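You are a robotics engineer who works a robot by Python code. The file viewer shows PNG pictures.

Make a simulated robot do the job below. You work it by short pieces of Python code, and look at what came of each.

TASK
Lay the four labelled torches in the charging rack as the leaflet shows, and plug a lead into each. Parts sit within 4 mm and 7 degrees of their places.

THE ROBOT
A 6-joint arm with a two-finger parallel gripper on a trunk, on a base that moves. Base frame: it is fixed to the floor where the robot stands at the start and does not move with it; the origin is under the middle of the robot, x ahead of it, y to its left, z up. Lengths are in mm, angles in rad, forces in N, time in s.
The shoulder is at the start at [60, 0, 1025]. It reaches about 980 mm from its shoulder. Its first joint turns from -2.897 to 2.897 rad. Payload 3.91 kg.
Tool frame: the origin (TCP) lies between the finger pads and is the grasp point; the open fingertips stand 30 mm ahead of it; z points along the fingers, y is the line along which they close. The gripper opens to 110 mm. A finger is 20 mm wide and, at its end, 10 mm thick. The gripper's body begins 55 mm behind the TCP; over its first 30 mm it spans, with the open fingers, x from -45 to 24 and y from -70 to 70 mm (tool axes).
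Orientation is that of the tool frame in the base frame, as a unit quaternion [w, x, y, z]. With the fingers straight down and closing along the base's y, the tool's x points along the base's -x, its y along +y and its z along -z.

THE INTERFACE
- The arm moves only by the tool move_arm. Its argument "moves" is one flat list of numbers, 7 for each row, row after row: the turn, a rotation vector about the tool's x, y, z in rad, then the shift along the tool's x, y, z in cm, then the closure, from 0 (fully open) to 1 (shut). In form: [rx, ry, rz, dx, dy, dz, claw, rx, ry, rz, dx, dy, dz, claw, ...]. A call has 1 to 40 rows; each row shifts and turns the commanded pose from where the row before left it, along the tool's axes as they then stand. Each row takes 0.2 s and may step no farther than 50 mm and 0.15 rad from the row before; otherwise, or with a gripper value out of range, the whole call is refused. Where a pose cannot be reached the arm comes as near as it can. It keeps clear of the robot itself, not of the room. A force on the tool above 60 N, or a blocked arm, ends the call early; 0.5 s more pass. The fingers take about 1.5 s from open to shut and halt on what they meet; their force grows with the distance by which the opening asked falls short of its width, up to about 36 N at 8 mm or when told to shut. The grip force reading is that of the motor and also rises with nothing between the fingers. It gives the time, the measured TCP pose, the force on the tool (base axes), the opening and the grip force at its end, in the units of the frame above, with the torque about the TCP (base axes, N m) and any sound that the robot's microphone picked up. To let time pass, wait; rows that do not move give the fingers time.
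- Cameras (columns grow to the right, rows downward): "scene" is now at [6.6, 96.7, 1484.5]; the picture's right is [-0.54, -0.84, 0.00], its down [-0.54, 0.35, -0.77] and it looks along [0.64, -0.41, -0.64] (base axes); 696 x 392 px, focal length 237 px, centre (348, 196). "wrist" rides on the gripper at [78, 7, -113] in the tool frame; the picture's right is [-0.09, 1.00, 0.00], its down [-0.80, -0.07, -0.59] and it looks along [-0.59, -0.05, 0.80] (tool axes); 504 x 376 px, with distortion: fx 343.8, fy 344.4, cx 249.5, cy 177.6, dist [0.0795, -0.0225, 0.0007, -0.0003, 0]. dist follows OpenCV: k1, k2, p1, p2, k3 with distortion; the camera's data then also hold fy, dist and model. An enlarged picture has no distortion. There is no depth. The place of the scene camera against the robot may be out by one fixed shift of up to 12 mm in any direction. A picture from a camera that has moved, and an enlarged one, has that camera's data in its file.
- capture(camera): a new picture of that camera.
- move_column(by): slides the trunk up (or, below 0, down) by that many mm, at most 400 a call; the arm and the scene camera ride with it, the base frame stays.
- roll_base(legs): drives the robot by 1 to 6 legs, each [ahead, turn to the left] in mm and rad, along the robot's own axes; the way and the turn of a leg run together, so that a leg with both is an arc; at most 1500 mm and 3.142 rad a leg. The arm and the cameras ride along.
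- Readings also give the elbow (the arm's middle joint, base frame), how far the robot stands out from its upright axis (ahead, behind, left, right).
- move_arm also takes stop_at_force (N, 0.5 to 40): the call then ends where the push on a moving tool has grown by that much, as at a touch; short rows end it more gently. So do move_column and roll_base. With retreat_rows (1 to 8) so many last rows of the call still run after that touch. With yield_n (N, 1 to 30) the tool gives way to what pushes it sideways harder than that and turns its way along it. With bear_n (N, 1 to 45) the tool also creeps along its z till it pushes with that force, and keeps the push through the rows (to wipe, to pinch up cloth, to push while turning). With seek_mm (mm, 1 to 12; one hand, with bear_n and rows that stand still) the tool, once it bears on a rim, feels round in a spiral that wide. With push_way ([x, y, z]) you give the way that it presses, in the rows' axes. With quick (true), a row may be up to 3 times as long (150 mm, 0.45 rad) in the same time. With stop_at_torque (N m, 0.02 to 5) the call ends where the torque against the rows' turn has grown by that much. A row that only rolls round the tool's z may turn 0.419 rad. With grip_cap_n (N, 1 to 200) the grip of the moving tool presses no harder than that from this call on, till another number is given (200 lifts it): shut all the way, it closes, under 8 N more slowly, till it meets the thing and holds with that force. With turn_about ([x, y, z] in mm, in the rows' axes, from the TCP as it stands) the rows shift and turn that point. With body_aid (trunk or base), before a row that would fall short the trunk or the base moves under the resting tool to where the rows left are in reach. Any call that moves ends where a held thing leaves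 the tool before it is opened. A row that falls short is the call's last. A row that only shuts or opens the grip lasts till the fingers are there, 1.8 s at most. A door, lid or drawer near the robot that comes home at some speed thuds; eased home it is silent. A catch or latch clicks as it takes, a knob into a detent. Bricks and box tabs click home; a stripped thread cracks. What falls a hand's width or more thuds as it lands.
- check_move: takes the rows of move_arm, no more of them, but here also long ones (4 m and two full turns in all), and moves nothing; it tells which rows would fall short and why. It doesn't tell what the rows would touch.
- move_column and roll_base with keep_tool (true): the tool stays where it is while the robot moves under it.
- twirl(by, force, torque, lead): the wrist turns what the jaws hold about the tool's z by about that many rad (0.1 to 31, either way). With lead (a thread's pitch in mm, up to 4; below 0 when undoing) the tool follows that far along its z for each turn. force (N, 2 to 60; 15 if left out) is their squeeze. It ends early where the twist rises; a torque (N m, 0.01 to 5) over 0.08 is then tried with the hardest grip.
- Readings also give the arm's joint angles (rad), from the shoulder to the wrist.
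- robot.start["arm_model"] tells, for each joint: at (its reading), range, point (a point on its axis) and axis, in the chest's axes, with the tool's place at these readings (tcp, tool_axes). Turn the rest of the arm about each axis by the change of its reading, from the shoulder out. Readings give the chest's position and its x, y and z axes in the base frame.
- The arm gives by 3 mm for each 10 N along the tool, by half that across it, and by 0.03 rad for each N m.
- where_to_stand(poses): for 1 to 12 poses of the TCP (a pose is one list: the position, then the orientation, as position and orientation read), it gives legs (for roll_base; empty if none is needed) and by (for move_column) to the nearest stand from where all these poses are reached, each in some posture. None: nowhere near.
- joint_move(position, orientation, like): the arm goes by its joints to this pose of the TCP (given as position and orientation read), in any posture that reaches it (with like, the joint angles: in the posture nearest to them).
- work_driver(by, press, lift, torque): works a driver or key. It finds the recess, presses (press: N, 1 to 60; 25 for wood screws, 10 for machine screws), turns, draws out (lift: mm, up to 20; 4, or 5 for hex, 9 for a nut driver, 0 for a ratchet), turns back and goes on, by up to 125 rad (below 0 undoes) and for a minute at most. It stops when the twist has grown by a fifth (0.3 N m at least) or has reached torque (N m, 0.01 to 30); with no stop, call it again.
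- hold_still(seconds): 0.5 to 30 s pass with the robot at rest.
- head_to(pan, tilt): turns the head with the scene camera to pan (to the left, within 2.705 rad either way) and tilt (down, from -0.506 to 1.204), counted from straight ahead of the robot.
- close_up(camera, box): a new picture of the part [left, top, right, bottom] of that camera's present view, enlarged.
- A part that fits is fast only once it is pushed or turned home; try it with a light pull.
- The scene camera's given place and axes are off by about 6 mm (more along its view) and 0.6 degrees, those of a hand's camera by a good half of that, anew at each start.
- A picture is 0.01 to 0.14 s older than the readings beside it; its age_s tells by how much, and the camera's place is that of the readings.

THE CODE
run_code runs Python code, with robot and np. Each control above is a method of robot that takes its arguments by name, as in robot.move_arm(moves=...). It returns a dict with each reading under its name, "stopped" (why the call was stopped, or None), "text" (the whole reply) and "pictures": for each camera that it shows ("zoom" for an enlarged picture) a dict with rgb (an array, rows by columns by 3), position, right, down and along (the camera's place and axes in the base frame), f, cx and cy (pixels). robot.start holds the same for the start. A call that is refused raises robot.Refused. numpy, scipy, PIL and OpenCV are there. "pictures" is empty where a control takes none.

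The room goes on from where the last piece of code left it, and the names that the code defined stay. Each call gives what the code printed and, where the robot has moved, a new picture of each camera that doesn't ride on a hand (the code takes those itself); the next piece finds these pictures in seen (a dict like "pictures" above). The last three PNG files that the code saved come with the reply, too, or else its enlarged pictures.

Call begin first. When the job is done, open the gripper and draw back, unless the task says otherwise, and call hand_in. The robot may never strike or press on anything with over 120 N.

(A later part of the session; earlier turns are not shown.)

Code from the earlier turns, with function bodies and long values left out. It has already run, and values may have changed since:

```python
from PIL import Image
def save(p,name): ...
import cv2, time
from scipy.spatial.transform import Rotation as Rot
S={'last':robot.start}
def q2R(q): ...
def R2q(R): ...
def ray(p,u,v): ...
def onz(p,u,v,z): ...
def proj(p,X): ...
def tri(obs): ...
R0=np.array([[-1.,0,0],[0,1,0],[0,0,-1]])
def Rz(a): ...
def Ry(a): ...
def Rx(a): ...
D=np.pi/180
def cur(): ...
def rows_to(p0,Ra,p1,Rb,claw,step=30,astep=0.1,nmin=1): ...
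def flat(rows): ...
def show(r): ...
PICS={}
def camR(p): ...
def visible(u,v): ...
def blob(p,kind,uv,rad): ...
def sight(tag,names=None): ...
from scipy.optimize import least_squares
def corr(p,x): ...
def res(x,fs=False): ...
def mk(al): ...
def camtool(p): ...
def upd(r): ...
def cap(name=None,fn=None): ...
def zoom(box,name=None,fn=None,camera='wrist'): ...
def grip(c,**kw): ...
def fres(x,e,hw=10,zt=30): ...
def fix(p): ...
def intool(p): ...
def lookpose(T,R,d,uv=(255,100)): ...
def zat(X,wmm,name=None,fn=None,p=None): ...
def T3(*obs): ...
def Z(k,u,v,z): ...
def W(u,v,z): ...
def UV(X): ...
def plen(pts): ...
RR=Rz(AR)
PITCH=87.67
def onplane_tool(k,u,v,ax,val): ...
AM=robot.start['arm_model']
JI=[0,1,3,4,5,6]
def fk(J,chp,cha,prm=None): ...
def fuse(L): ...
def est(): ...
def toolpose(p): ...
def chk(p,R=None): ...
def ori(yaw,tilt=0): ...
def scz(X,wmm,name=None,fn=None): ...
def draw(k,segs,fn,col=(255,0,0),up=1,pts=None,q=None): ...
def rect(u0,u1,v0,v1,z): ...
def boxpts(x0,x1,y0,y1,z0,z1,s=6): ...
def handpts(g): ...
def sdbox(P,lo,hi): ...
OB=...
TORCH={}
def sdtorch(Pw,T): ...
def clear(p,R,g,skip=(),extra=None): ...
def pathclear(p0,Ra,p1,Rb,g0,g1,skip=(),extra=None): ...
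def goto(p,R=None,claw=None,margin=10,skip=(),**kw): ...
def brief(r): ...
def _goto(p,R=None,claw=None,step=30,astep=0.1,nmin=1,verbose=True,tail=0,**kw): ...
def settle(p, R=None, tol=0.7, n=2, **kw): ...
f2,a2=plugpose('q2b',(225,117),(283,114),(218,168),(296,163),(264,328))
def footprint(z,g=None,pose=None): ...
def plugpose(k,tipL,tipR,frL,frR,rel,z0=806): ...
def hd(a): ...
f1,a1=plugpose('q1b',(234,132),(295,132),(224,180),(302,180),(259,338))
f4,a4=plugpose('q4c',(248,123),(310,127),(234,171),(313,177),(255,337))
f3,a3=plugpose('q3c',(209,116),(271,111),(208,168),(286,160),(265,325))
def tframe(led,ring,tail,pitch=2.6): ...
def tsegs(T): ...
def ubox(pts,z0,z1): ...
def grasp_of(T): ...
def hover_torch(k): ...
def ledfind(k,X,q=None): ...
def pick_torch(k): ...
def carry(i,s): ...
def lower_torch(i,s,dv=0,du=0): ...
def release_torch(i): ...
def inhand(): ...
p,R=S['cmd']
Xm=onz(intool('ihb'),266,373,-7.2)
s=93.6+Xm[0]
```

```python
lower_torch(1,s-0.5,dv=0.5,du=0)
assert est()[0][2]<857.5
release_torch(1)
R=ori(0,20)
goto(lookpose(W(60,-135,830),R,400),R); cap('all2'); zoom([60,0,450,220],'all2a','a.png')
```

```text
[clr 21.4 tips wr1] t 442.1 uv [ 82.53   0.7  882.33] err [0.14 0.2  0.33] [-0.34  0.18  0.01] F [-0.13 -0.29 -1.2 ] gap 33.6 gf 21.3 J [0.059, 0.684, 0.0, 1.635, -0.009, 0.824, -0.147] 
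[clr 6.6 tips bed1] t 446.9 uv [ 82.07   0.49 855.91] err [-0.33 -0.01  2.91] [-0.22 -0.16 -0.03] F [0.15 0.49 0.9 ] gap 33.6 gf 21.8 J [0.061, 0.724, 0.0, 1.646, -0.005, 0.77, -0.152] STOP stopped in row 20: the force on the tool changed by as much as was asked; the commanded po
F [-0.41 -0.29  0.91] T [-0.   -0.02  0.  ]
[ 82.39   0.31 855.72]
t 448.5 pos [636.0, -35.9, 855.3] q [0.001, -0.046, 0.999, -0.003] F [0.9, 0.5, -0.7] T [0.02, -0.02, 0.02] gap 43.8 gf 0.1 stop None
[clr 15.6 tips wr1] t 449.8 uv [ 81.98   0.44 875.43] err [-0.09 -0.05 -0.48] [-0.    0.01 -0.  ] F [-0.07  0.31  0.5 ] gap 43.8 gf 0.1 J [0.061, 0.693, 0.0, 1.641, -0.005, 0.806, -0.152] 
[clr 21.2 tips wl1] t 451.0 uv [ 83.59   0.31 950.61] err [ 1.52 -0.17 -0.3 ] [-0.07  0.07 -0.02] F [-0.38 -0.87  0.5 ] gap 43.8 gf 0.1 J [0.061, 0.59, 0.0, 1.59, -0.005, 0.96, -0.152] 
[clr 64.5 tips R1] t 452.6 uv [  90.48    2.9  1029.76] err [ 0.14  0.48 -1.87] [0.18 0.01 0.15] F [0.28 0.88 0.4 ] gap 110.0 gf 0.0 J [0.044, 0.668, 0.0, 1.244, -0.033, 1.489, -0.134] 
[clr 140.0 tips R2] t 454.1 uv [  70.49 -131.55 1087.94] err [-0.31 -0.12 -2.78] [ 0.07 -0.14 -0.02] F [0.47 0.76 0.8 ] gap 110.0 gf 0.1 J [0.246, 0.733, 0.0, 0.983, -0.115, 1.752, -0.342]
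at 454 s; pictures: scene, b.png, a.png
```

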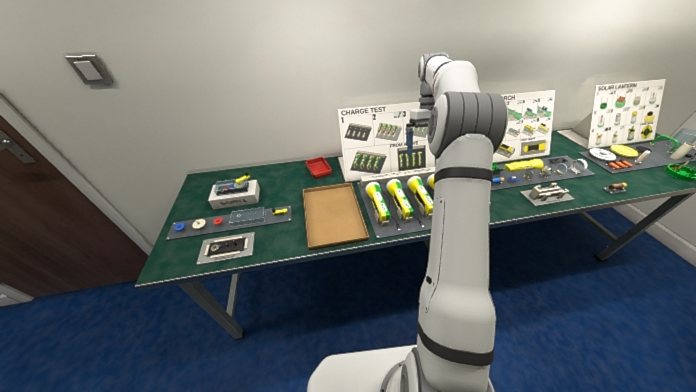

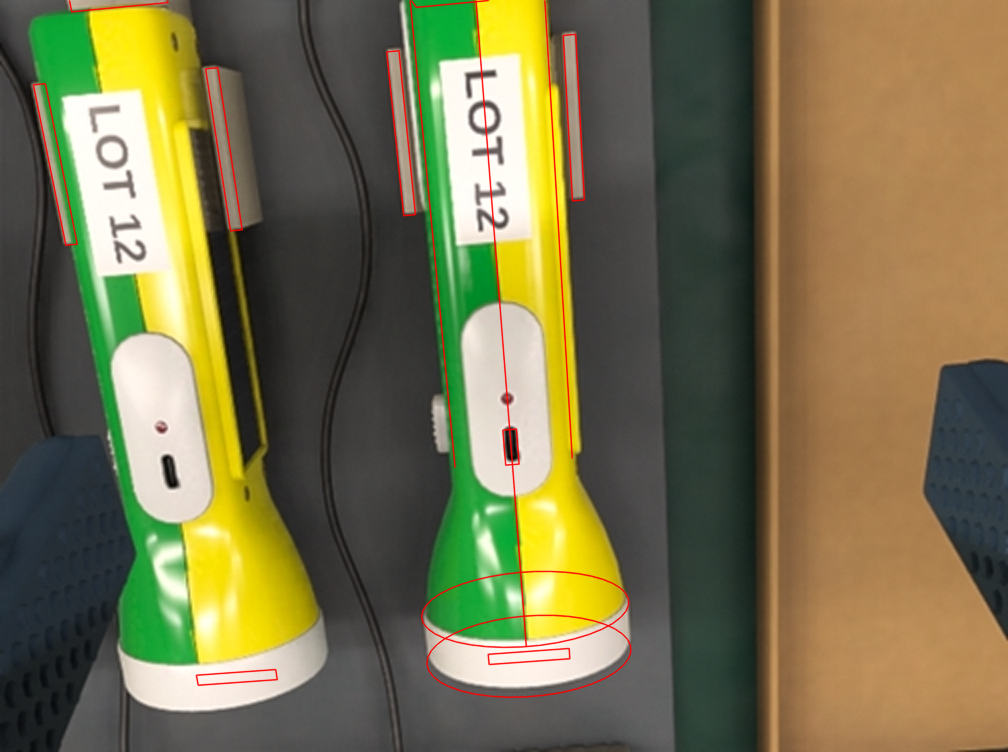

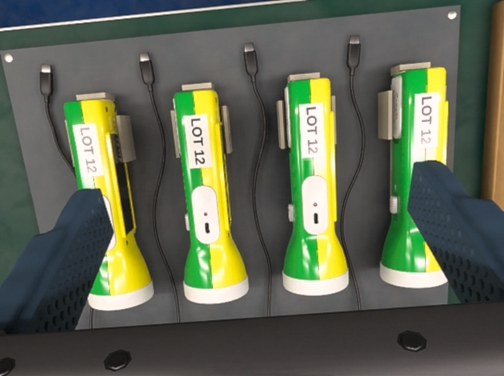

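```python
def plugframe(f,a):
    n=np.array([0,0,1.]); return np.array([f[0],f[1],809.2]),np.stack([a,np.cross(n,a),n],1)
def tool_in_plug(th,L1,h=0.3):
    s,c=np.sin(th*D),np.cos(th*D)
    zt=np.array([s,0,-c]); xt=np.array([-c,0,-s]); R=np.stack([xt,np.cross(zt,xt),zt],1)
    C1=np.array([-L1,0,-3.2+h]); return C1-R@np.array([10,0,30]),R
def portframe(X,side,yaw=0):
    a=np.array([0,0,-1.]); n=Rz(yaw*D)@RR@np.array([0,side,0.]); return np.array(X,float),np.stack([a,np.cross(n,a),n],1)
def comp(F,T): return F[0]+F[1]@T[0],F[1]@T[1]
def inv(F): return -F[1].T@F[0],F[1].T
def clear_all(p,R,g,skip=()):
    out={}
    hp=handpts(g)
    for hn in hp:
        sk=list(skip)+[(h2,k) for h2 in hp if h2!=hn for k in list(OB)+list(TORCH)]
        b=clear(p,R,g,skip=tuple(sk)); out[hn]='%.1f %s'%(b[0],b[2])
    return out
for th in (15,20,25,30):
    L1=20*np.cos(th*D)+0.3
    T=tool_in_plug(th,L1)
    print('theta',th,'L1',L1)
    print(' pick3',clear_all(*comp(plugframe(f3,a3),T),17,skip=('plate','table')))
    print(' ins 3 left',clear_all(*comp(portframe(W(112.6,-2*PITCH,862.5),1),T),10))
for i,(f,a) in enumerate([(f1,a1),(f2,a2),(f3,a3),(f4,a4)]):
    T=tool_in_plug(25,18.4)
    pp=comp(plugframe(f,a),T)
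    for side in (1,-1):
        pi_=comp(portframe(W(112.6,-i*PITCH,862.5),side),T)
        r=robot.where_to_stand(poses=[list(map(float,x[0]))+R2q(x[1]) for x in (pp,pi_)]); print(i+1,side,r['text'])
```

```text
theta 15 L1 19.618516525781367
 pick3 {'body': '22.3 R3', 'box': '48.7 R4', 'cam': '56.5 R4', 'wrist': '77.7 R3', 'tips': '7.2 R3', 'fingers': '-0.2 R3'}
 ins 3 left {'body': '2.3 R2', 'box': '-3.3 R2', 'cam': '90.4 R1', 'wrist': '9.1 R1', 'tips': '-0.8 R3', 'fingers': '15.1 R3'}
theta 20 L1 19.09385241571817
 pick3 {'body': '18.9 R3', 'box': '46.5 R4', 'cam': '45.2 R3', 'wrist': '71.5 R3', 'tips': '6.1 R3', 'fingers': '-0.3 R3'}
 ins 3 left {'body': '9.7 R2', 'box': '0.2 R2', 'cam': '103.1 R1', 'wrist': '21.0 R1', 'tips': '-0.6 R3', 'fingers': '17.2 R3'}
theta 25 L1 18.426155740732998
 pick3 {'body': '14.9 R3', 'box': '45.0 R3', 'cam': '34.3 R4', 'wrist': '64.2 R3', 'tips': '5.5 R3', 'fingers': '-0.5 R3'}
 ins 3 left {'body': '17.0 R2', 'box': '9.2 R2', 'cam': '108.0 leaflet', 'wrist': '33.7 R1', 'tips': '-0.3 R3', 'fingers': '19.3 R3'}
theta 30 L1 17.620508075688775
 pick3 {'body': '10.4 R3', 'box': '43.6 R3', 'cam': '21.8 R3', 'wrist': '56.1 R3', 'tips': '5.4 R3', 'fingers': '-0.7 R3'}
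 ins 3 left {'body': '24.2 R2', 'box': '18.1 R2', 'cam': '110.6 leaflet', 'wrist': '46.4 R1', 'tips': '0.1 R3', 'fingers': '21.1 R3'}
1 1 legs: []
by: -100.0
1 -1 legs: [[75.0, 0.0]]
by: -100.0
2 1 legs: []
by: 0.0
2 -1 legs: [[0.0, -0.785], [106.1, 0.0], [0.0, 0.785]]
by: 0.0
3 1 legs: [[75.0, 0.0]]
by: 0.0
3 -1 legs: [[0.0, -0.464], [167.7, 0.0], [0.0, 0.464]]
by: 0.0
4 1 legs: [[0.0, -0.785], [106.1, 0.0], [0.0, 0.785]]
by: 0.0
4 -1 legs: [[0.0, -0.785], [212.1, 0.0], [0.0, 0.785]]
by: 0.0
at 454 s; pictures: scene
```

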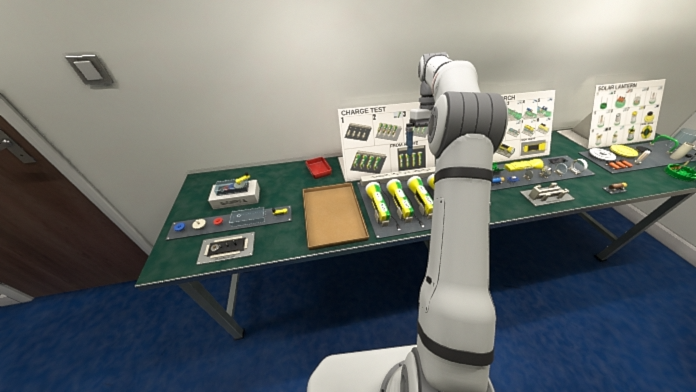

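```python
LIM=np.array(AM['range'])[JI]
def fkq(q,base):
    J=np.zeros(7);J[JI]=q
    return fk(J,[base[0],base[1],base[3]],Rz(base[2]).T)
def ik(T,q0,base):
    def f(q):
        p,R=fkq(q,base); return np.r_[p-T[0],200*Rot.from_matrix(R@T[1].T).as_rotvec()]
    s=least_squares(f,q0,max_nfev=40); return s.x,np.linalg.norm(s.fun)
TIP=tool_in_plug(25,18.4)
for base in [(0,-250,0,1025),(40,-280,0,1025),(40,-280,0,1100),(70,-300,0,1025),(40,-220,0,1025),(20,-330,0,1025)]:
    print(base)
    for i,(f,a) in [(0,(f1,a1)),(3,(f4,a4))]:
        q,e=ik(comp(plugframe(f,RR@[-1,0,0]),TIP),[0,0.8,1.3,0,1.4,2.9],base)
        q2,e2=ik(comp(portframe(W(112.6,-i*PITCH,862.5),-1),TIP),[0.3,0.6,1.3,1.3,1.4,1.3],base)
        print('  ',i+1,q,round(e,1),q2,round(e2,1))
```

```text
(0, -250, 0, 1025)
   1 [-0.28  0.85  1.52  0.09  1.21  3.28] 0.0 [-0.01  0.97  1.43  1.21  1.31  0.77] 0.0
   4 [ 0.15  0.86  1.49 -0.11  1.22  2.96] 0.0 [0.38 1.14 1.05 0.95 1.66 0.81] 0.0
(40, -280, 0, 1025)
   1 [-0.35  0.79  1.63  0.12  1.14  3.33] 0.0 [-0.06  0.9   1.6   1.27  1.25  0.69] 0.0
   4 [ 0.11  0.78  1.67 -0.09  1.13  3.  ] 0.0 [0.36 1.02 1.31 0.95 1.56 0.7 ] 0.0
(40, -280, 0, 1100)
   1 [-0.35  0.93  1.61  0.13  1.02  3.31] 0.0 [-0.06  1.05  1.55  1.3   1.22  0.58] 0.0
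   4 [ 0.11  0.92  1.65 -0.1   1.01  3.01] 0.0 [0.36 1.16 1.26 0.96 1.51 0.64] 0.0
(70, -300, 0, 1025)
   1 [-0.41  0.76  1.71  0.15  1.09  3.36] 0.0 [-0.1   0.85  1.71  1.32  1.21  0.63] 0.0
   4 [ 0.07  0.72  1.79 -0.08  1.06  3.03] 0.0 [0.34 0.95 1.47 0.97 1.5  0.64] 0.0
(40, -220, 0, 1025)
   1 [-0.25  0.76  1.7   0.08  1.11  3.25] 0.0 [0.05 0.9  1.6  1.2  1.3  0.66] 0.0
   4 [ 0.21  0.8   1.63 -0.14  1.14  2.93] 0.0 [0.44 1.08 1.19 0.9  1.65 0.72] 0.0
(20, -330, 0, 1025)
   1 [-0.42  0.87  1.48  0.14  1.22  3.39] 0.0 [-0.14  0.94  1.5   1.31  1.22  0.76] 0.0
   4 [ 0.02  0.81  1.6  -0.05  1.17  3.06] 0.0 [0.28 1.03 1.3  1.01 1.52 0.75] 0.0
at 454 s; pictures: none, as the robot has not moved
```

```python
for base in [(0,0,0,1025),(120,0,0,1025),(150,0,0,1025),(150,0,0,960),(130,40,0,1025)]:
    print(base)
    for i,(f,a) in enumerate([(f1,a1),(f2,a2),(f3,a3),(f4,a4)]):
        q,e=ik(comp(plugframe(f,a),TIP),[0,0.8,1.3,0,1.4,2.9],base)
        q2,e2=ik(comp(portframe(W(112.6,-i*PITCH,862.5),-1),TIP),[0.3,0.6,1.3,1.3,1.4,1.3],base)
        print('  ',i+1,q,round(e,1),q2,round(e2,1))
r=upd(robot.head_to(pan=-0.3,tilt=1.2))
```

```text
(0, 0, 0, 1025)
   1 [ 0.15  0.82  1.59 -0.07  1.17  3.03] 0.0 [0.37 1.07 1.21 0.94 1.61 0.75] 0.0
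   2 [ 0.26  0.85  1.51 -0.19  1.19  2.82] 0.0 [0.48 1.19 0.94 0.89 1.76 0.81] 0.0
   3 [ 0.39  0.93  1.34 -0.22  1.26  2.73] 0.0 [0.58 1.48 0.34 0.91 2.03 1.01] 0.0
   4 [ 0.53  1.08  1.02 -0.19  1.44  2.75] 0.0 [0.68 1.53 0.2  0.92 2.02 1.03] 42.1
(120, 0, 0, 1025)
   1 [ 0.19  0.62  2.02 -0.1   0.94  3.03] 0.0 [0.45 0.86 1.69 0.89 1.48 0.5 ] 0.0
   2 [ 0.32  0.65  1.94 -0.25  0.95  2.84] 0.0 [0.57 0.95 1.49 0.79 1.61 0.53] 0.0
   3 [ 0.48  0.72  1.79 -0.29  1.02  2.73] 0.0 [0.68 1.07 1.22 0.73 1.77 0.59] 0.0
   4 [ 0.63  0.84  1.53 -0.24  1.16  2.73] 0.0 [0.76 1.26 0.8  0.71 1.99 0.68] 0.0
(150, 0, 0, 1025)
   1 [ 0.2   0.58  2.11 -0.11  0.89  3.03] 0.0 [0.48 0.82 1.79 0.88 1.45 0.44] 0.0
   2 [ 0.34  0.61  2.04 -0.27  0.9   2.84] 0.0 [0.6  0.9  1.59 0.77 1.58 0.48] 0.0
   3 [ 0.51  0.68  1.88 -0.31  0.96  2.73] 0.0 [0.71 1.01 1.33 0.7  1.74 0.53] 0.0
   4 [ 0.66  0.8   1.63 -0.26  1.1   2.72] 0.0 [0.79 1.18 0.97 0.66 1.94 0.6 ] 0.0
(150, 0, 0, 960)
   1 [ 0.2   0.44  2.1  -0.1   1.04  3.01] 0.0 [0.48 0.69 1.8  0.87 1.53 0.53] 0.0
   2 [ 0.34  0.48  2.02 -0.24  1.04  2.8 ] 0.0 [0.6  0.79 1.6  0.77 1.66 0.55] 0.0
   3 [ 0.51  0.56  1.87 -0.29  1.09  2.69] 0.0 [0.71 0.91 1.35 0.71 1.81 0.59] 0.0
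   4 [ 0.66  0.69  1.61 -0.25  1.22  2.69] 0.0 [0.79 1.09 0.98 0.68 2.   0.66] 0.0
(130, 40, 0, 1025)
   1 [ 0.27  0.62  2.02 -0.14  0.93  2.98] 0.0 [0.52 0.88 1.65 0.83 1.53 0.49] 0.0
   2 [ 0.4   0.66  1.93 -0.28  0.95  2.78] 0.0 [0.64 0.97 1.43 0.75 1.67 0.53] 0.0
   3 [ 0.55  0.74  1.75 -0.32  1.02  2.67] 0.0 [0.73 1.11 1.12 0.69 1.84 0.59] 0.0
   4 [ 0.69  0.88  1.46 -0.27  1.18  2.68] 0.0 [0.81 1.36 0.58 0.71 2.11 0.73] 0.0
at 455 s; pictures: scene
```

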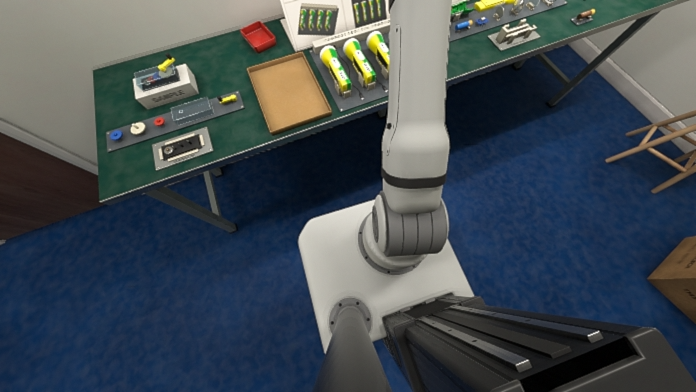

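```python
r=upd(robot.head_to(pan=-0.15,tilt=0.75))
for tag,R in (('A',ori(0,22)),('B',ori(-90,0))):
    for i in (1,2):
        X=W(110,-(i-1)*PITCH,862)
        goto(lookpose(X,R,215),R)
        p=cap(); zat(X,45,'port%d%s'%(i,tag),None,p)
def montage(keys,fn,cols=2,up=1):
    ims=[np.asarray(PICS[k]['rgb'] if isinstance(k,str) else k).astype(np.uint8) for k in keys]
    while len(ims)%cols: ims.append(ims[0]*0)
    im=np.vstack([np.hstack(ims[i:i+cols]) for i in range(0,len(ims),cols)])
    if up!=1: im=cv2.resize(im,None,fx=up,fy=up,interpolation=cv2.INTER_CUBIC)
    Image.fromarray(im).save(fn)
montage(['port1A','port2A','port1B','port2B'],'a.png')
```

```text
[clr 43.7 tips R2] t 459.1 uv [136.89  -0.13 934.76] err [ 1.03 -1.05 -2.54] [ 0.02 -0.07  0.01] F [ 0.19 -0.12 -0.5 ] gap 110.0 gf 0.1 J [0.033, 0.962, 0.0, 0.977, -0.047, 1.583, -0.119] 
[clr 41.2 tips R2] t 460.2 uv [135.21 -87.7  936.31] err [-0.65 -0.95 -0.99] [ 0.12 -0.02  0.02] F [ 0.04  1.5  -0.9 ] gap 110.0 gf 0.1 J [0.155, 1.016, 0.0, 0.866, -0.091, 1.634, -0.239] 
[clr 33.6 tips R1] t 464.0 uv [111.27   3.16 941.61] err [ 0.34 -1.08  0.11] [0.35 0.04 0.09] F [-0.19  0.12  0.8 ] gap 110.0 gf 0.1 J [0.052, 0.665, 0.0, 1.482, 0.007, 0.995, 1.419] 
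[clr 42.5 tips R2] t 465.7 uv [111.84 -82.29 939.88] err [ 0.91  1.15 -1.63] [0.39 0.04 0.21] F [-0.33 -0.27  0.  ] gap 110.0 gf 0.0 J [0.188, 0.71, 0.0, 1.403, 0.007, 1.031, 1.283]
at 466 s; pictures: scene, a.png
```

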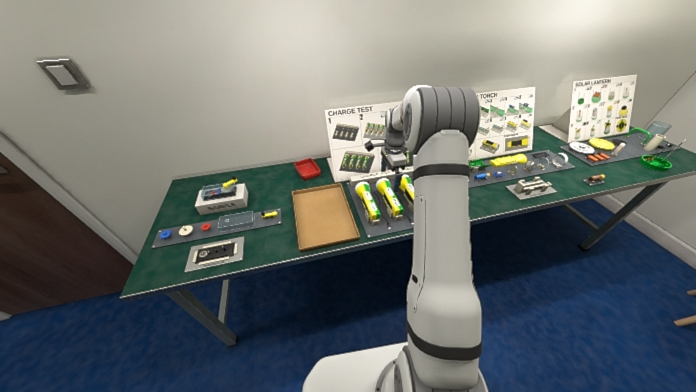

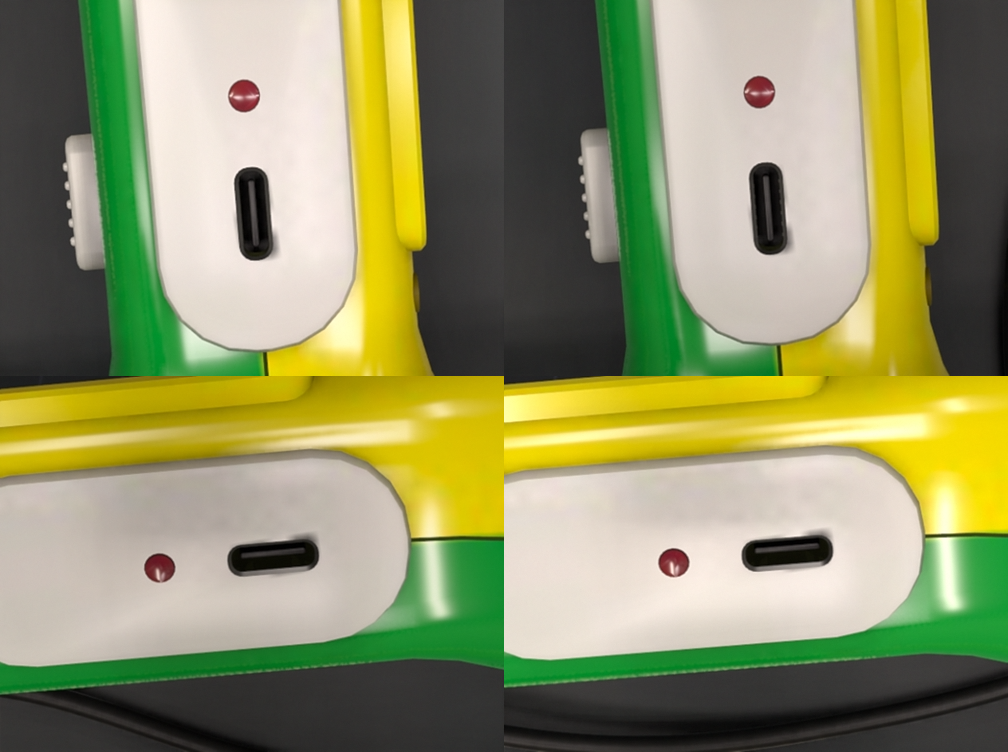

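```python
def darkblob(k,uv,rad=60):
    im=PICS[k]['rgb'].astype(float).max(2); u,v=int(uv[0]),int(uv[1])
    m=(im<95).astype(np.uint8); m=cv2.morphologyEx(m,cv2.MORPH_CLOSE,np.ones((7,7),np.uint8))
    cs,_=cv2.findContours(m,cv2.RETR_EXTERNAL,cv2.CHAIN_APPROX_NONE)
    c=min([c for c in cs if len(c)>40],key=lambda c:np.hypot(*(c[:,0].mean(0)-uv)))
    h=cv2.convexHull(c); M=cv2.moments(h); return np.array([M['m10']/M['m00'],M['m01']/M['m00']]),cv2.minAreaRect(h)
PORT={}
for i,a,b in ((1,(254,214),(273,181)),(2,(264,208),(283,177))):
    ca,ra=darkblob('port%dA'%i,np.array(a)); cb,rb=darkblob('port%dB'%i,np.array(b))
    X,e=T3(('port%dA'%i,*ca),('port%dB'%i,*cb)); q=fix('port%dA'%i); sc_=((X-q['position'])@q['along'])/q['f']
    la,_=ledfind('port%dA'%i,X+RR@[-11.5,0,0]); L=Z('port%dA'%i,la[1],la[2],X[2])
    print(i,UV(X),e,np.array(ra[1])*sc_,'led',UV(L), UV(Z('port%dA'%i,*ca,862.5))); PORT[i]=X
R=ori(-90,20)
goto(lookpose(W(-15,-43,809),R,260),R)
p=cap(); zat(W(-15,-43,809),60,'q1c','a.png',p)
```

```text
1 [112.62   0.18 861.22] [0.19 0.19] [9.24 3.35] led [101.3    0.09 861.22] [112.75   0.17 862.5 ]
2 [112.69 -86.55 861.99] [0.53 0.53] [9.26 3.35] led [100.7  -86.5  861.99] [112.14 -86.49 862.5 ]
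[clr 36.6 tips R2] t 467.2 uv [-12.51 -64.97 928.11] err [ 0.92 -1.77 -1.94] [ 0.22 -0.16  0.01] F [ 0.65  0.54 -0.9 ] gap 110.0 gf 0.0 J [0.349, 0.531, 0.0, 1.81, 0.384, 0.99, 0.883]
at 467 s; pictures: scene, a.png
```

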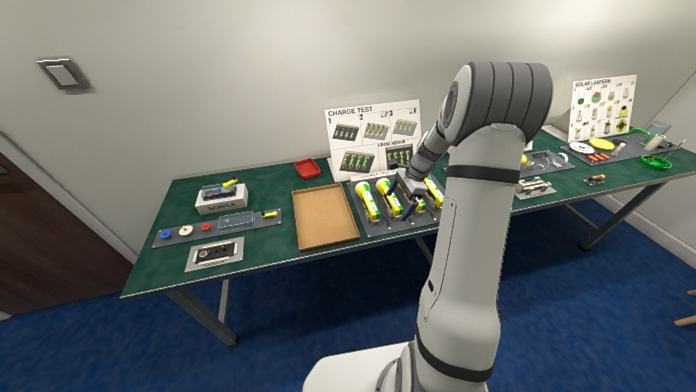

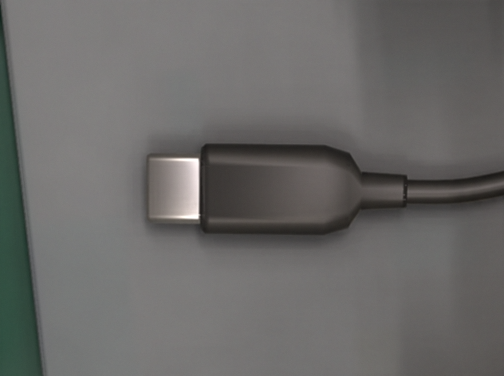

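```python
f1,a1=plugpose('q1c',(147,222),(147,154),(201,234),(202,144),(407,190))
def plugsegs(F,col=None):
    o,R=F; s=[]
    s.append(np.array([[0,4.1,1.2],[6.7,4.1,1.2],[6.7,-4.1,1.2],[0,-4.1,1.2]]))
    s.append(np.array([[-19.3,2.3,0],[-17.6,4.5,0],[-14.3,5.35,0],[0,5.35,0]])); s.append(s[-1]*[1,-1,1])
    s.append(np.array([[0,3.5,3.2],[0,-3.5,3.2]]))
    s.append(np.array([[-24.9,1.8,0],[-24.9,1.3,1.3],[-24.9,0,1.8],[-24.9,-1.3,1.3],[-24.9,-1.8,0]]))
    return [x@R.T+o for x in s]
def pickpose(f,a,yaw=0,L1=18.0,h=0.3,th=25):
    # rack-aligned (or yawed) hand, centred on the plug at 13 mm behind its front face
    ah=RR@Rz(yaw*D)@np.array([-1.,0,0]); c=f-13*a
    return comp(plugframe(c+13*ah,ah),tool_in_plug(th,L1,h))
GPK=pickpose(f1,a1,0); print(UV(GPK[0]),clear_all(*GPK,15,skip=('plate','table')))
goto(W(0,-60,950),ori(-135,0),claw=0.864)
grip(0.864)
goto(GPK[0]+[0,0,85],GPK[1])
settle(GPK[0]+[0,0,35],GPK[1],step=8,margin=1.5,tol=0.6)
p=cap('pk','b.png'); zat(f1-8*a1,60,'pka',None,p); draw('pka',plugsegs(plugframe(f1,a1)),'a.png',up=2)
```

```text
tip [-27.89 -41.84 810.3 ] front [-21.36 -42.56 809.6 ] relief [  3.47 -44.74 809.2 ] heading off -u -5.287358183093013 body w 10.66953755361107
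[  0.2  -43.76 837.72] {'body': '14.9 R1', 'box': '45.0 R1', 'cam': '31.9 R2', 'wrist': '64.7 R1', 'tips': '7.3 R1', 'fingers': '1.8 R1'}
[clr 36.8 tips R2] t 469.4 uv [  0.02 -60.48 949.6 ] err [ 0.02 -0.48 -0.4 ] [ 0.1  -0.03 -0.06] F [ 0.39 -0.14  0.6 ] gap 39.6 gf 0.2 J [0.206, 0.45, 0.0, 1.836, 0.002, 0.855, 2.056] 
t 470.6 pos [561.5, -104.2, 948.2] q [-0.001, 0.905, 0.425, 0.0] F [0.0, -1.0, 0.4] T [0.02, -0.01, 0.01] gap 15.5 gf 0.0 stop None
[clr 31.7 tips R1] t 472.8 uv [  0.56 -42.88 919.66] err [ 0.36  0.87 -3.06] [-0.15  0.06 -0.25] F [-0.23 -0.28  0.2 ] gap 15.5 gf 0.0 J [0.133, 0.684, 0.0, 1.574, -0.099, 1.312, 2.967] 
[clr 6.2 fingers R1] t 474.7 uv [ -0.52 -44.9  871.91] err [-0.72 -1.15 -0.8 ] [-0.13  0.09 -0.09] F [-0.95  0.59  0.3 ] gap 15.5 gf 0.0 J [0.136, 0.754, 0.0, 1.597, -0.105, 1.22, 2.972] 
t 475.3 uv [  0.11 -42.98 872.73] err [-0.09  0.77  0.02] [ 0.4  -0.02 -0.1 ] F [-0.11 -0.09  0.9 ] gap 15.5 gf 0.0 J [0.134, 0.756, 0.0, 1.592, -0.096, 1.223, 2.965] 
t 475.9 uv [  0.73 -43.38 872.69] err [ 0.53  0.38 -0.03] [-0.1   0.02 -0.17] F [0.33 0.27 0.  ] gap 15.5 gf 0.1 J [0.133, 0.756, 0.0, 1.59, -0.103, 1.223, 2.974]
at 476 s; pictures: scene, b.png, a.png
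```

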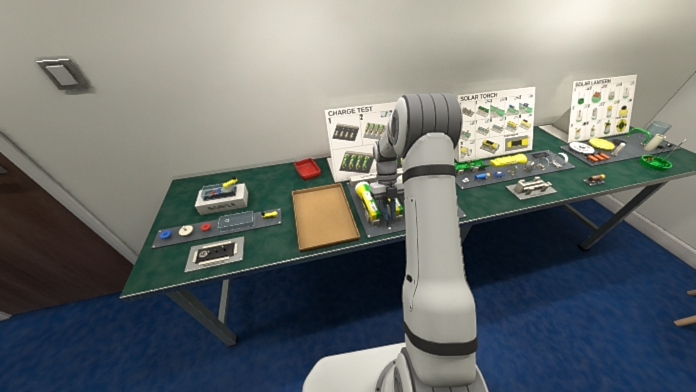

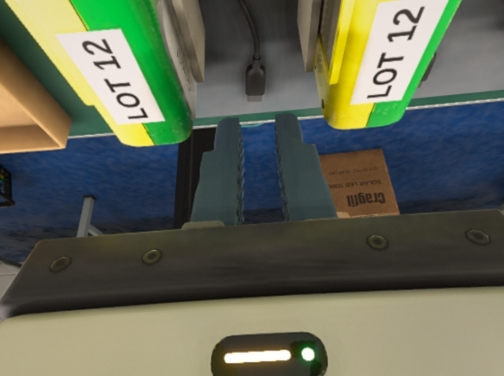

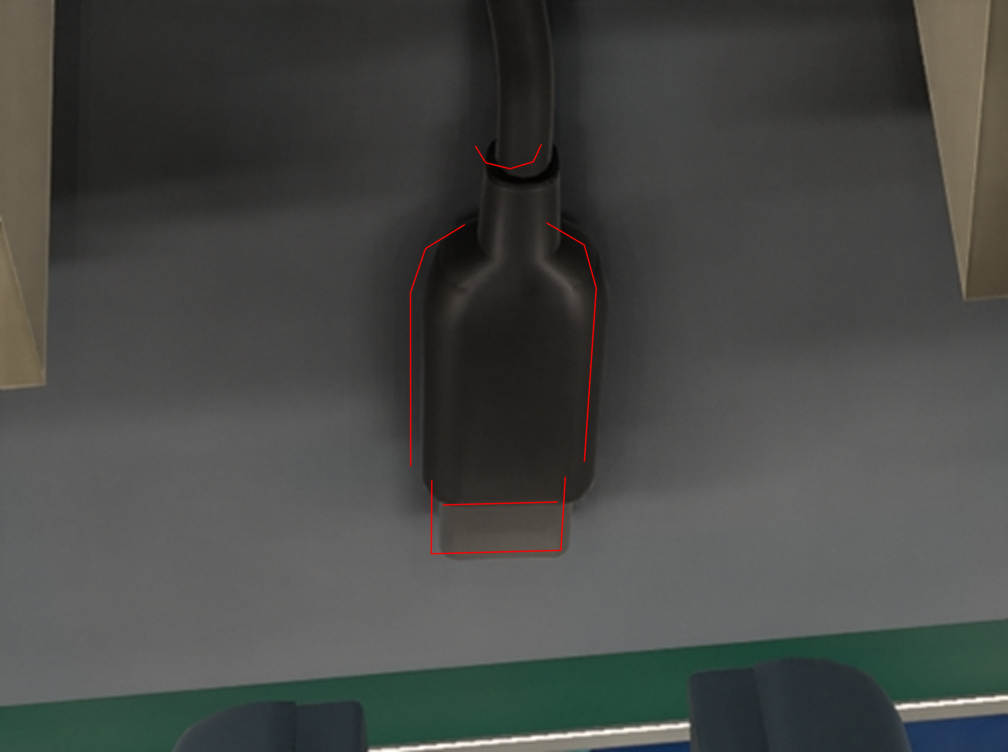

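```python
dv=RR@np.array([-0.3,-1.0,0])
goto(GPK[0]+dv+[0,0,30],GPK[1],step=2,margin=0.5)
r=goto(GPK[0]+dv+[0,0,7],GPK[1],step=2.5,stop_at_force=3,margin=0.5,tail=1)
p=cap('pk','b.png'); zat(f1-8*a1,60,'pka',None,p); draw('pka',plugsegs(plugframe(f1,a1)),'a.png',up=2); print(UV(est()[0]),UV(GPK[0]))
```

```text
[clr 1.2 fingers R2] t 476.9 uv [  1.36 -43.92 867.06] err [ 1.46  0.84 -0.66] [-0.13  0.02 -0.17] F [-0.9   0.08 -0.5 ] gap 15.5 gf 0.1 J [0.134, 0.764, 0.0, 1.59, -0.103, 1.215, 2.974] 
[clr 0.7 fingers R2] t 479.3 uv [  1.66 -44.2  842.94] err [ 1.76  0.56 -1.78] [-0.13  0.14 -0.13] F [-0.84  0.68  0.  ] gap 15.5 gf 0.1 J [0.134, 0.805, 0.0, 1.592, -0.106, 1.176, 2.978] 
[  1.19 -44.54 842.83] [  0.2  -43.76 837.72]
at 479 s; pictures: scene, b.png, a.png
```

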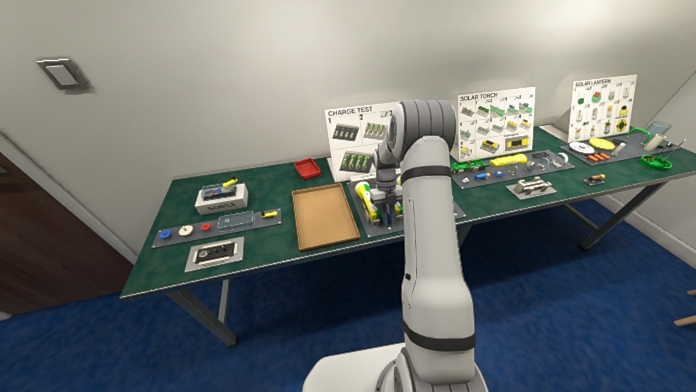

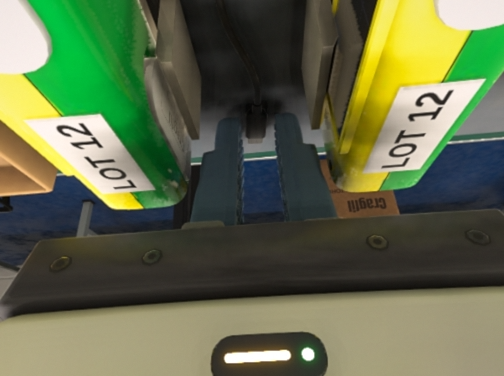

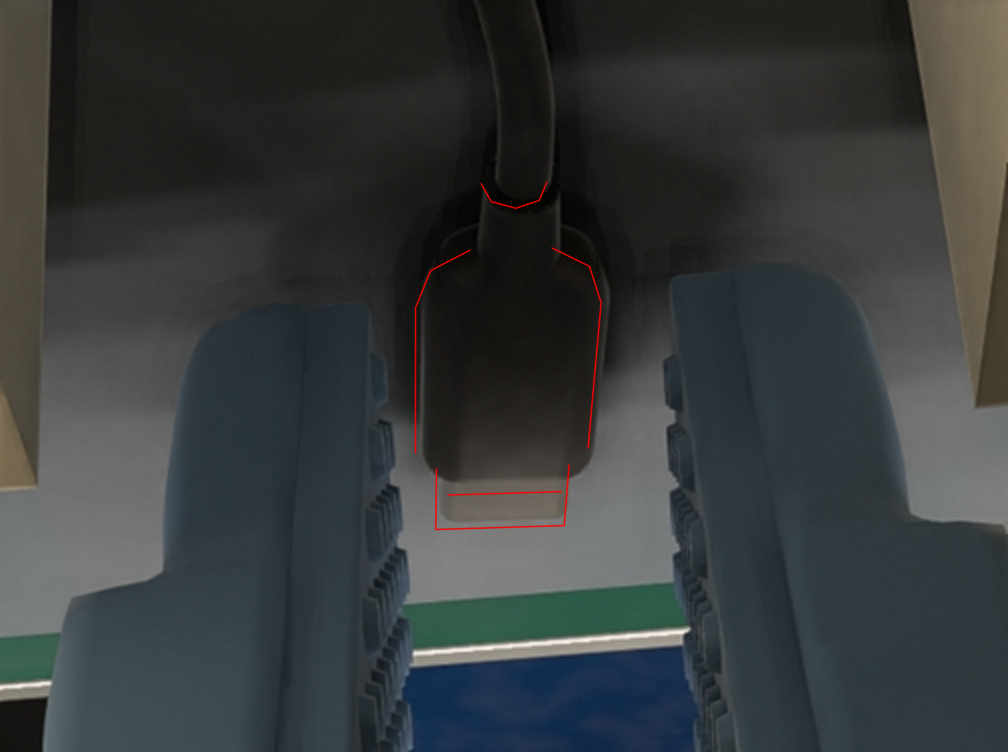

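```python
p,R=S['cmd']
r=goto(p+RR@np.array([-1.2,0.2,-8.5]),step=0.5,stop_at_force=2,margin=-3)
r=upd(robot.hold_still(seconds=0.5)); cap(); print(r['mean force'],UV(est()[0]),UV(GPK[0]))
zoom([216,88,300,151],'pkb',None)
grip(1.0,grip_cap_n=30)
zoom([216,88,300,151],'pkc',None)
p,R=S['cmd']
r=goto(p+RR@np.array([3,0,15]),step=2,stop_at_force=4,margin=-3)
zoom([216,88,300,151],'pkd',None)
montage(['pkb','pkc','pkd'],'a.png')
PIN=inv(tool_in_plug(25,18.0)); draw('pkd',plugsegs(PIN),'b.png',up=2,q=intool('pkd'))
```

```text
[clr -1.2 tips plate] t 482.6 uv [  0.37 -43.47 838.17] err [1.67 1.08 1.96] [-0.12  0.07 -0.13] F [0.87 0.72 0.6 ] gap 15.5 gf 0.1 J [0.134, 0.81, 0.0, 1.599, -0.106, 1.162, 2.979] STOP stopped in row 14: the force on the tool changed by as much as was asked; the commanded po
[0.25, -0.1, -0.03] [ -0.23 -44.3  838.29] [  0.2  -43.76 837.72]
t 484.6 pos [559.5, -88.2, 837.8] q [0.01, 0.975, 0.044, -0.217] F [0.3, -0.7, 0.2] T [-0.01, 0.0, -0.03] gap 9.6 gf 29.0 stop None
[clr 4.2 fingers R1] t 486.5 uv [  2.87 -44.81 852.18] err [-0.5  -1.34 -0.99] [ 0.05  0.06 -0.02] F [ 0.47 -0.35 -0.1 ] gap 9.6 gf 28.7 J [0.134, 0.792, 0.0, 1.587, -0.105, 1.194, 2.976]
at 487 s; pictures: scene, a.png, b.png
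```

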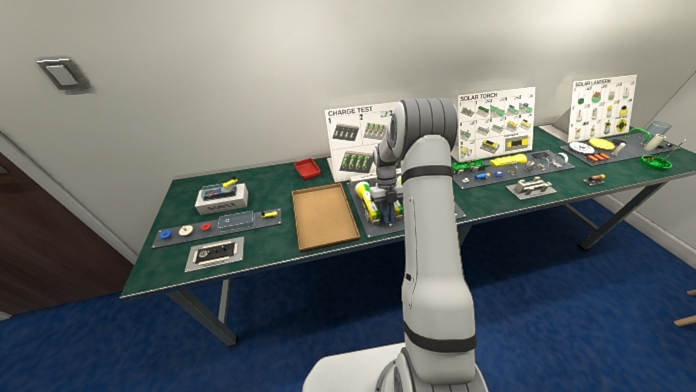

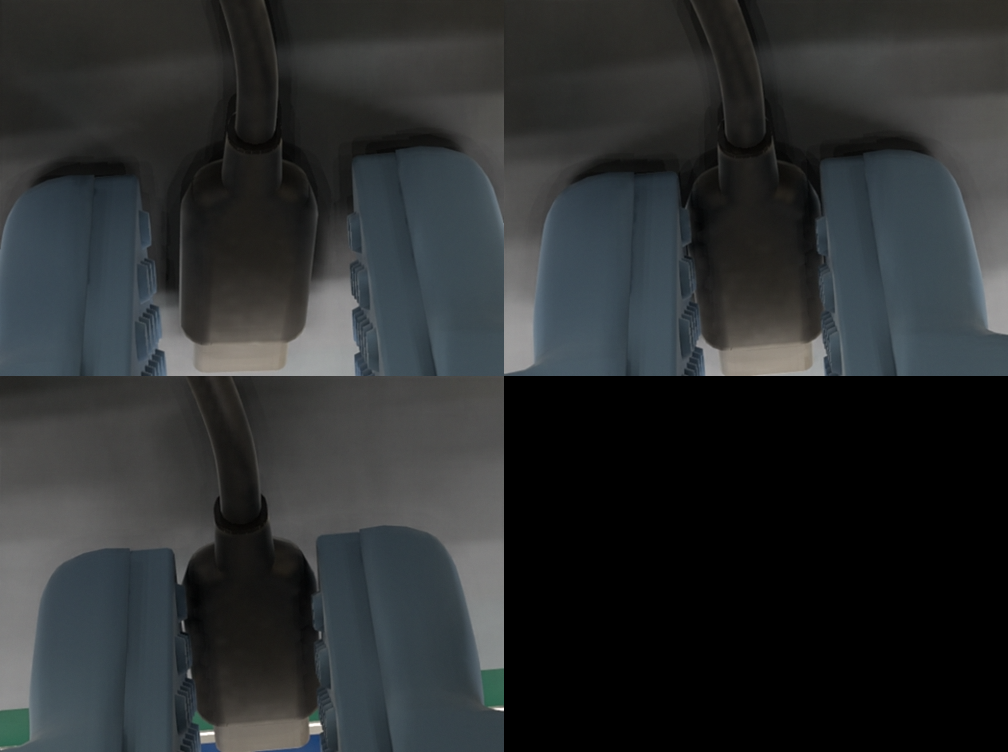

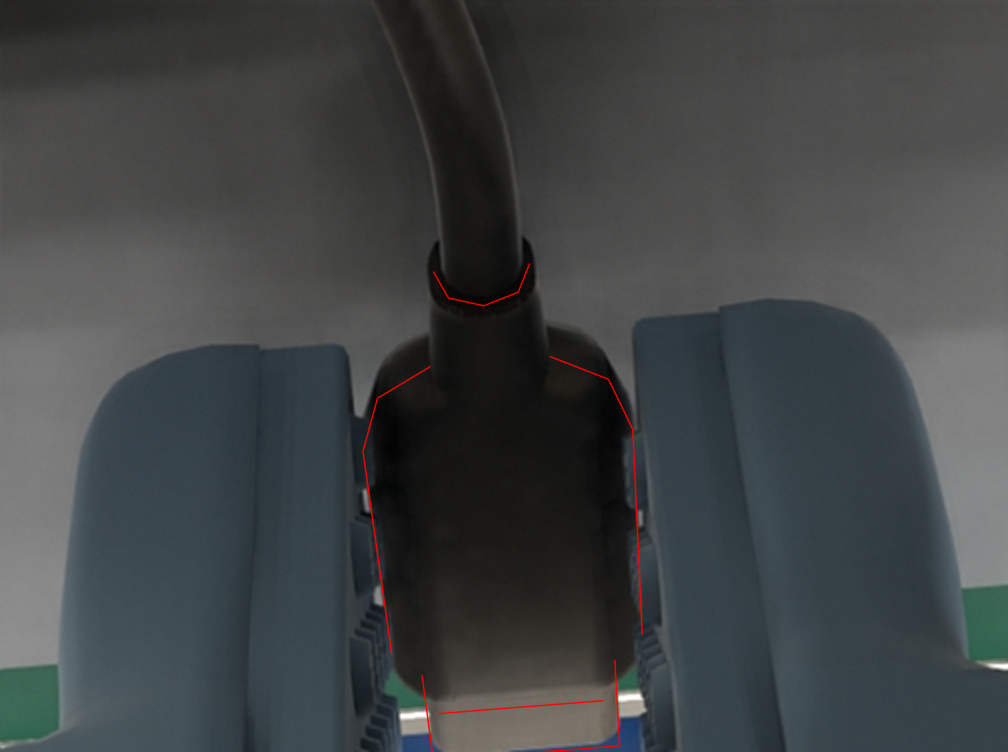

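```python
TIP=tool_in_plug(25,18.0); PIN=inv(TIP)
def heldplug(PIN): return boxpts(-19,6.7,-5,5,-3,3,4)@PIN[1].T+PIN[0]
S['held']=heldplug(PIN)
def inspose(i,h,du=0,dv=0):
    # h: height of the plug's tip above the port
    return comp(portframe(PORT[i]+RR@np.array([du,dv,h+6.7]),-1),inv(PIN))
PORT[1][2]=862; PORT[2][2]=862
p,R=S['cmd']
goto(p+RR@np.array([6,0,45]),step=5,stop_at_force=4,margin=1)
goto(p+RR@np.array([25,0,75]),step=6,stop_at_force=4,margin=1)
tgt=inspose(1,35,-20,-15); print(UV(tgt[0]),chk(*tgt))
p,R=S['cmd']; rv=Rot.from_matrix(R.T@tgt[1]).as_rotvec()
mid=((p+tgt[0])/2+[0,0,8],R@Rot.from_rotvec(rv/2).as_matrix())
goto(*mid,step=8,astep=0.08,stop_at_force=5)
scz(W(110,-40,880),380,None,'a.png')
goto(*tgt,step=8,astep=0.08,stop_at_force=5)
scz(W(110,-40,880),380,None,'b.png')
cap('i0','c.png')
```

```text
[clr 4.2 fingers R1] t 489.0 uv [  7.95 -43.7  896.82] err [-1.42 -0.23 -1.36] [ 0.06 -0.05 -0.06] F [-0.27  0.33 -1.  ] gap 9.6 gf 28.8 J [0.131, 0.731, 0.0, 1.557, -0.099, 1.281, 2.969] 
[clr 14.1 tips R1] t 490.9 uv [ 26.77 -45.37 928.9 ] err [-1.6  -1.9   0.73] [ 0.02 -0.02 -0.05] F [ 0.46 -0.44 -0.2 ] gap 9.6 gf 28.6 J [0.126, 0.728, 0.0, 1.463, -0.096, 1.379, 2.964] 
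[ 92.62 -43.34 925.32] every row is in reach
[clr 34.9 held R1] t 494.4 uv [ 59.15 -45.21 934.1 ] err [-1.35 -1.81 -0.64] [ 0.1  -0.48  0.17] F [-0.4   1.04  0.6 ] gap 9.6 gf 28.8 J [0.307, 0.663, 0.0, 1.581, 0.506, 1.126, 1.738] 
[clr 30.4 held R1] t 497.7 uv [ 90.19 -43.74 924.89] err [-2.43 -0.4  -0.43] [ 0.36 -0.24  0.24] F [-0.05  0.51  0.2 ] gap 9.6 gf 28.6 J [0.41, 0.979, 0.0, 1.281, 0.922, 1.646, 0.738]
at 498 s; pictures: scene, a.png, b.png, c.png
```

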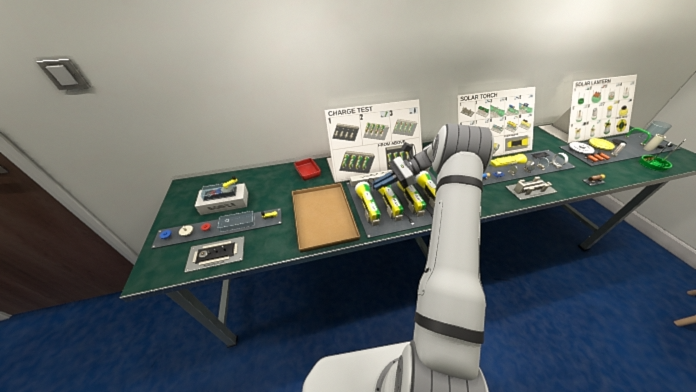

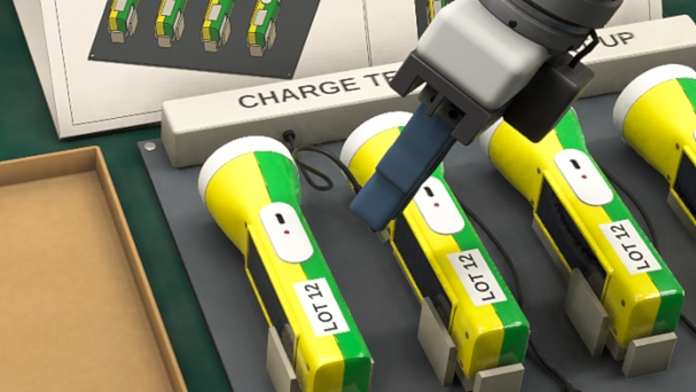

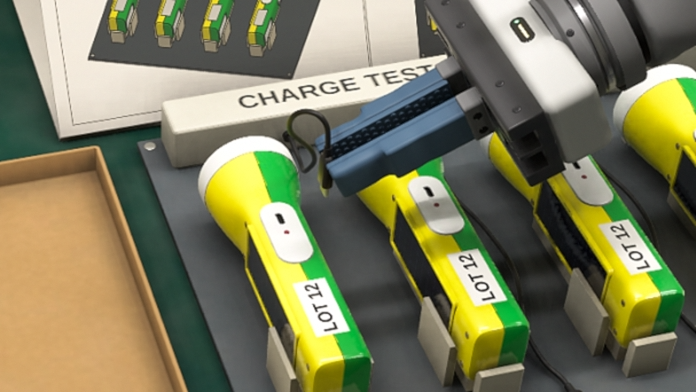

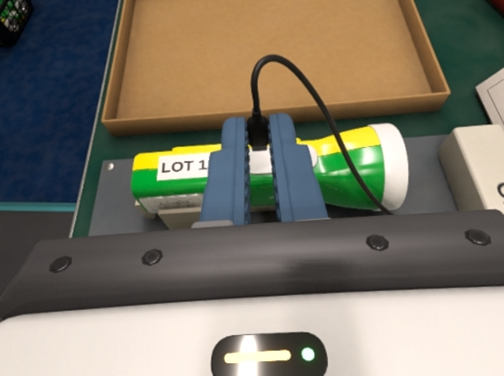

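```python
goto(*inspose(1,18),step=6,stop_at_force=5,margin=3)
settle(*inspose(1,6),step=3,margin=3,tol=0.6,n=2)
def portsegs(X):
    a=np.linspace(-np.pi/2,np.pi/2,9); r=1.68; l=4.62-r
    s=np.r_[np.stack([l+r*np.cos(a),r*np.sin(a),0*a],1),np.stack([-l-r*np.cos(a),-r*np.sin(a),0*a],1)]; s=np.r_[s,s[:1]]
    return [s@RR.T+X]
def look_ins(i,name='in'):
    zoom([216,104,300,167],name+'0'); zoom([218,125,302,188],name)
    pe,Re=est(); F=comp((pe,Re),PIN)
    draw(name,plugsegs(F)+portsegs(PORT[i]),'a.png',up=2)
    print('tip',UV(F[0]+6.7*F[1][:,0]),'port',UV(PORT[i]),'axis',RR.T@F[1][:,0])
    return F
F=look_ins(1)
draw('in0',plugsegs(PIN),'b.png',up=2,q=intool('in0'))
z=scz(F[0],60,'sc1'); draw(z,plugsegs(F)+[np.array([F[0]+[0,0,30],F[0]-[0,0,15]])],'c.png',q=z)
```

```text
[clr 17.5 held R1] t 500.4 uv [111.11 -28.05 907.59] err [-1.51  0.29 -0.72] [ 0.18 -0.27  0.25] F [-0.34  0.63  0.3 ] gap 9.6 gf 28.7 J [0.375, 1.031, 0.0, 1.223, 0.944, 1.625, 0.759] 
[clr 5.5 held R1] t 501.7 uv [110.98 -27.7  895.16] err [-1.64  0.64 -1.16] [ 0.26 -0.18  0.25] F [0.78 0.83 0.4 ] gap 9.6 gf 29.0 J [0.375, 1.051, 0.0, 1.222, 0.944, 1.614, 0.747] 
t 502.8 uv [112.09 -28.63 896.57] err [-0.53 -0.29  0.26] [ 0.22 -0.26  0.27] F [ 1.07 -0.4  -0.3 ] gap 9.6 gf 28.6 J [0.375, 1.052, 0.0, 1.213, 0.944, 1.62, 0.75] 
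tip [112.52   0.31 868.56] port [112.62   0.18 862.  ] axis [ 0.  0. -1.]
at 503 s; pictures: scene, a.png, b.png, c.png
```

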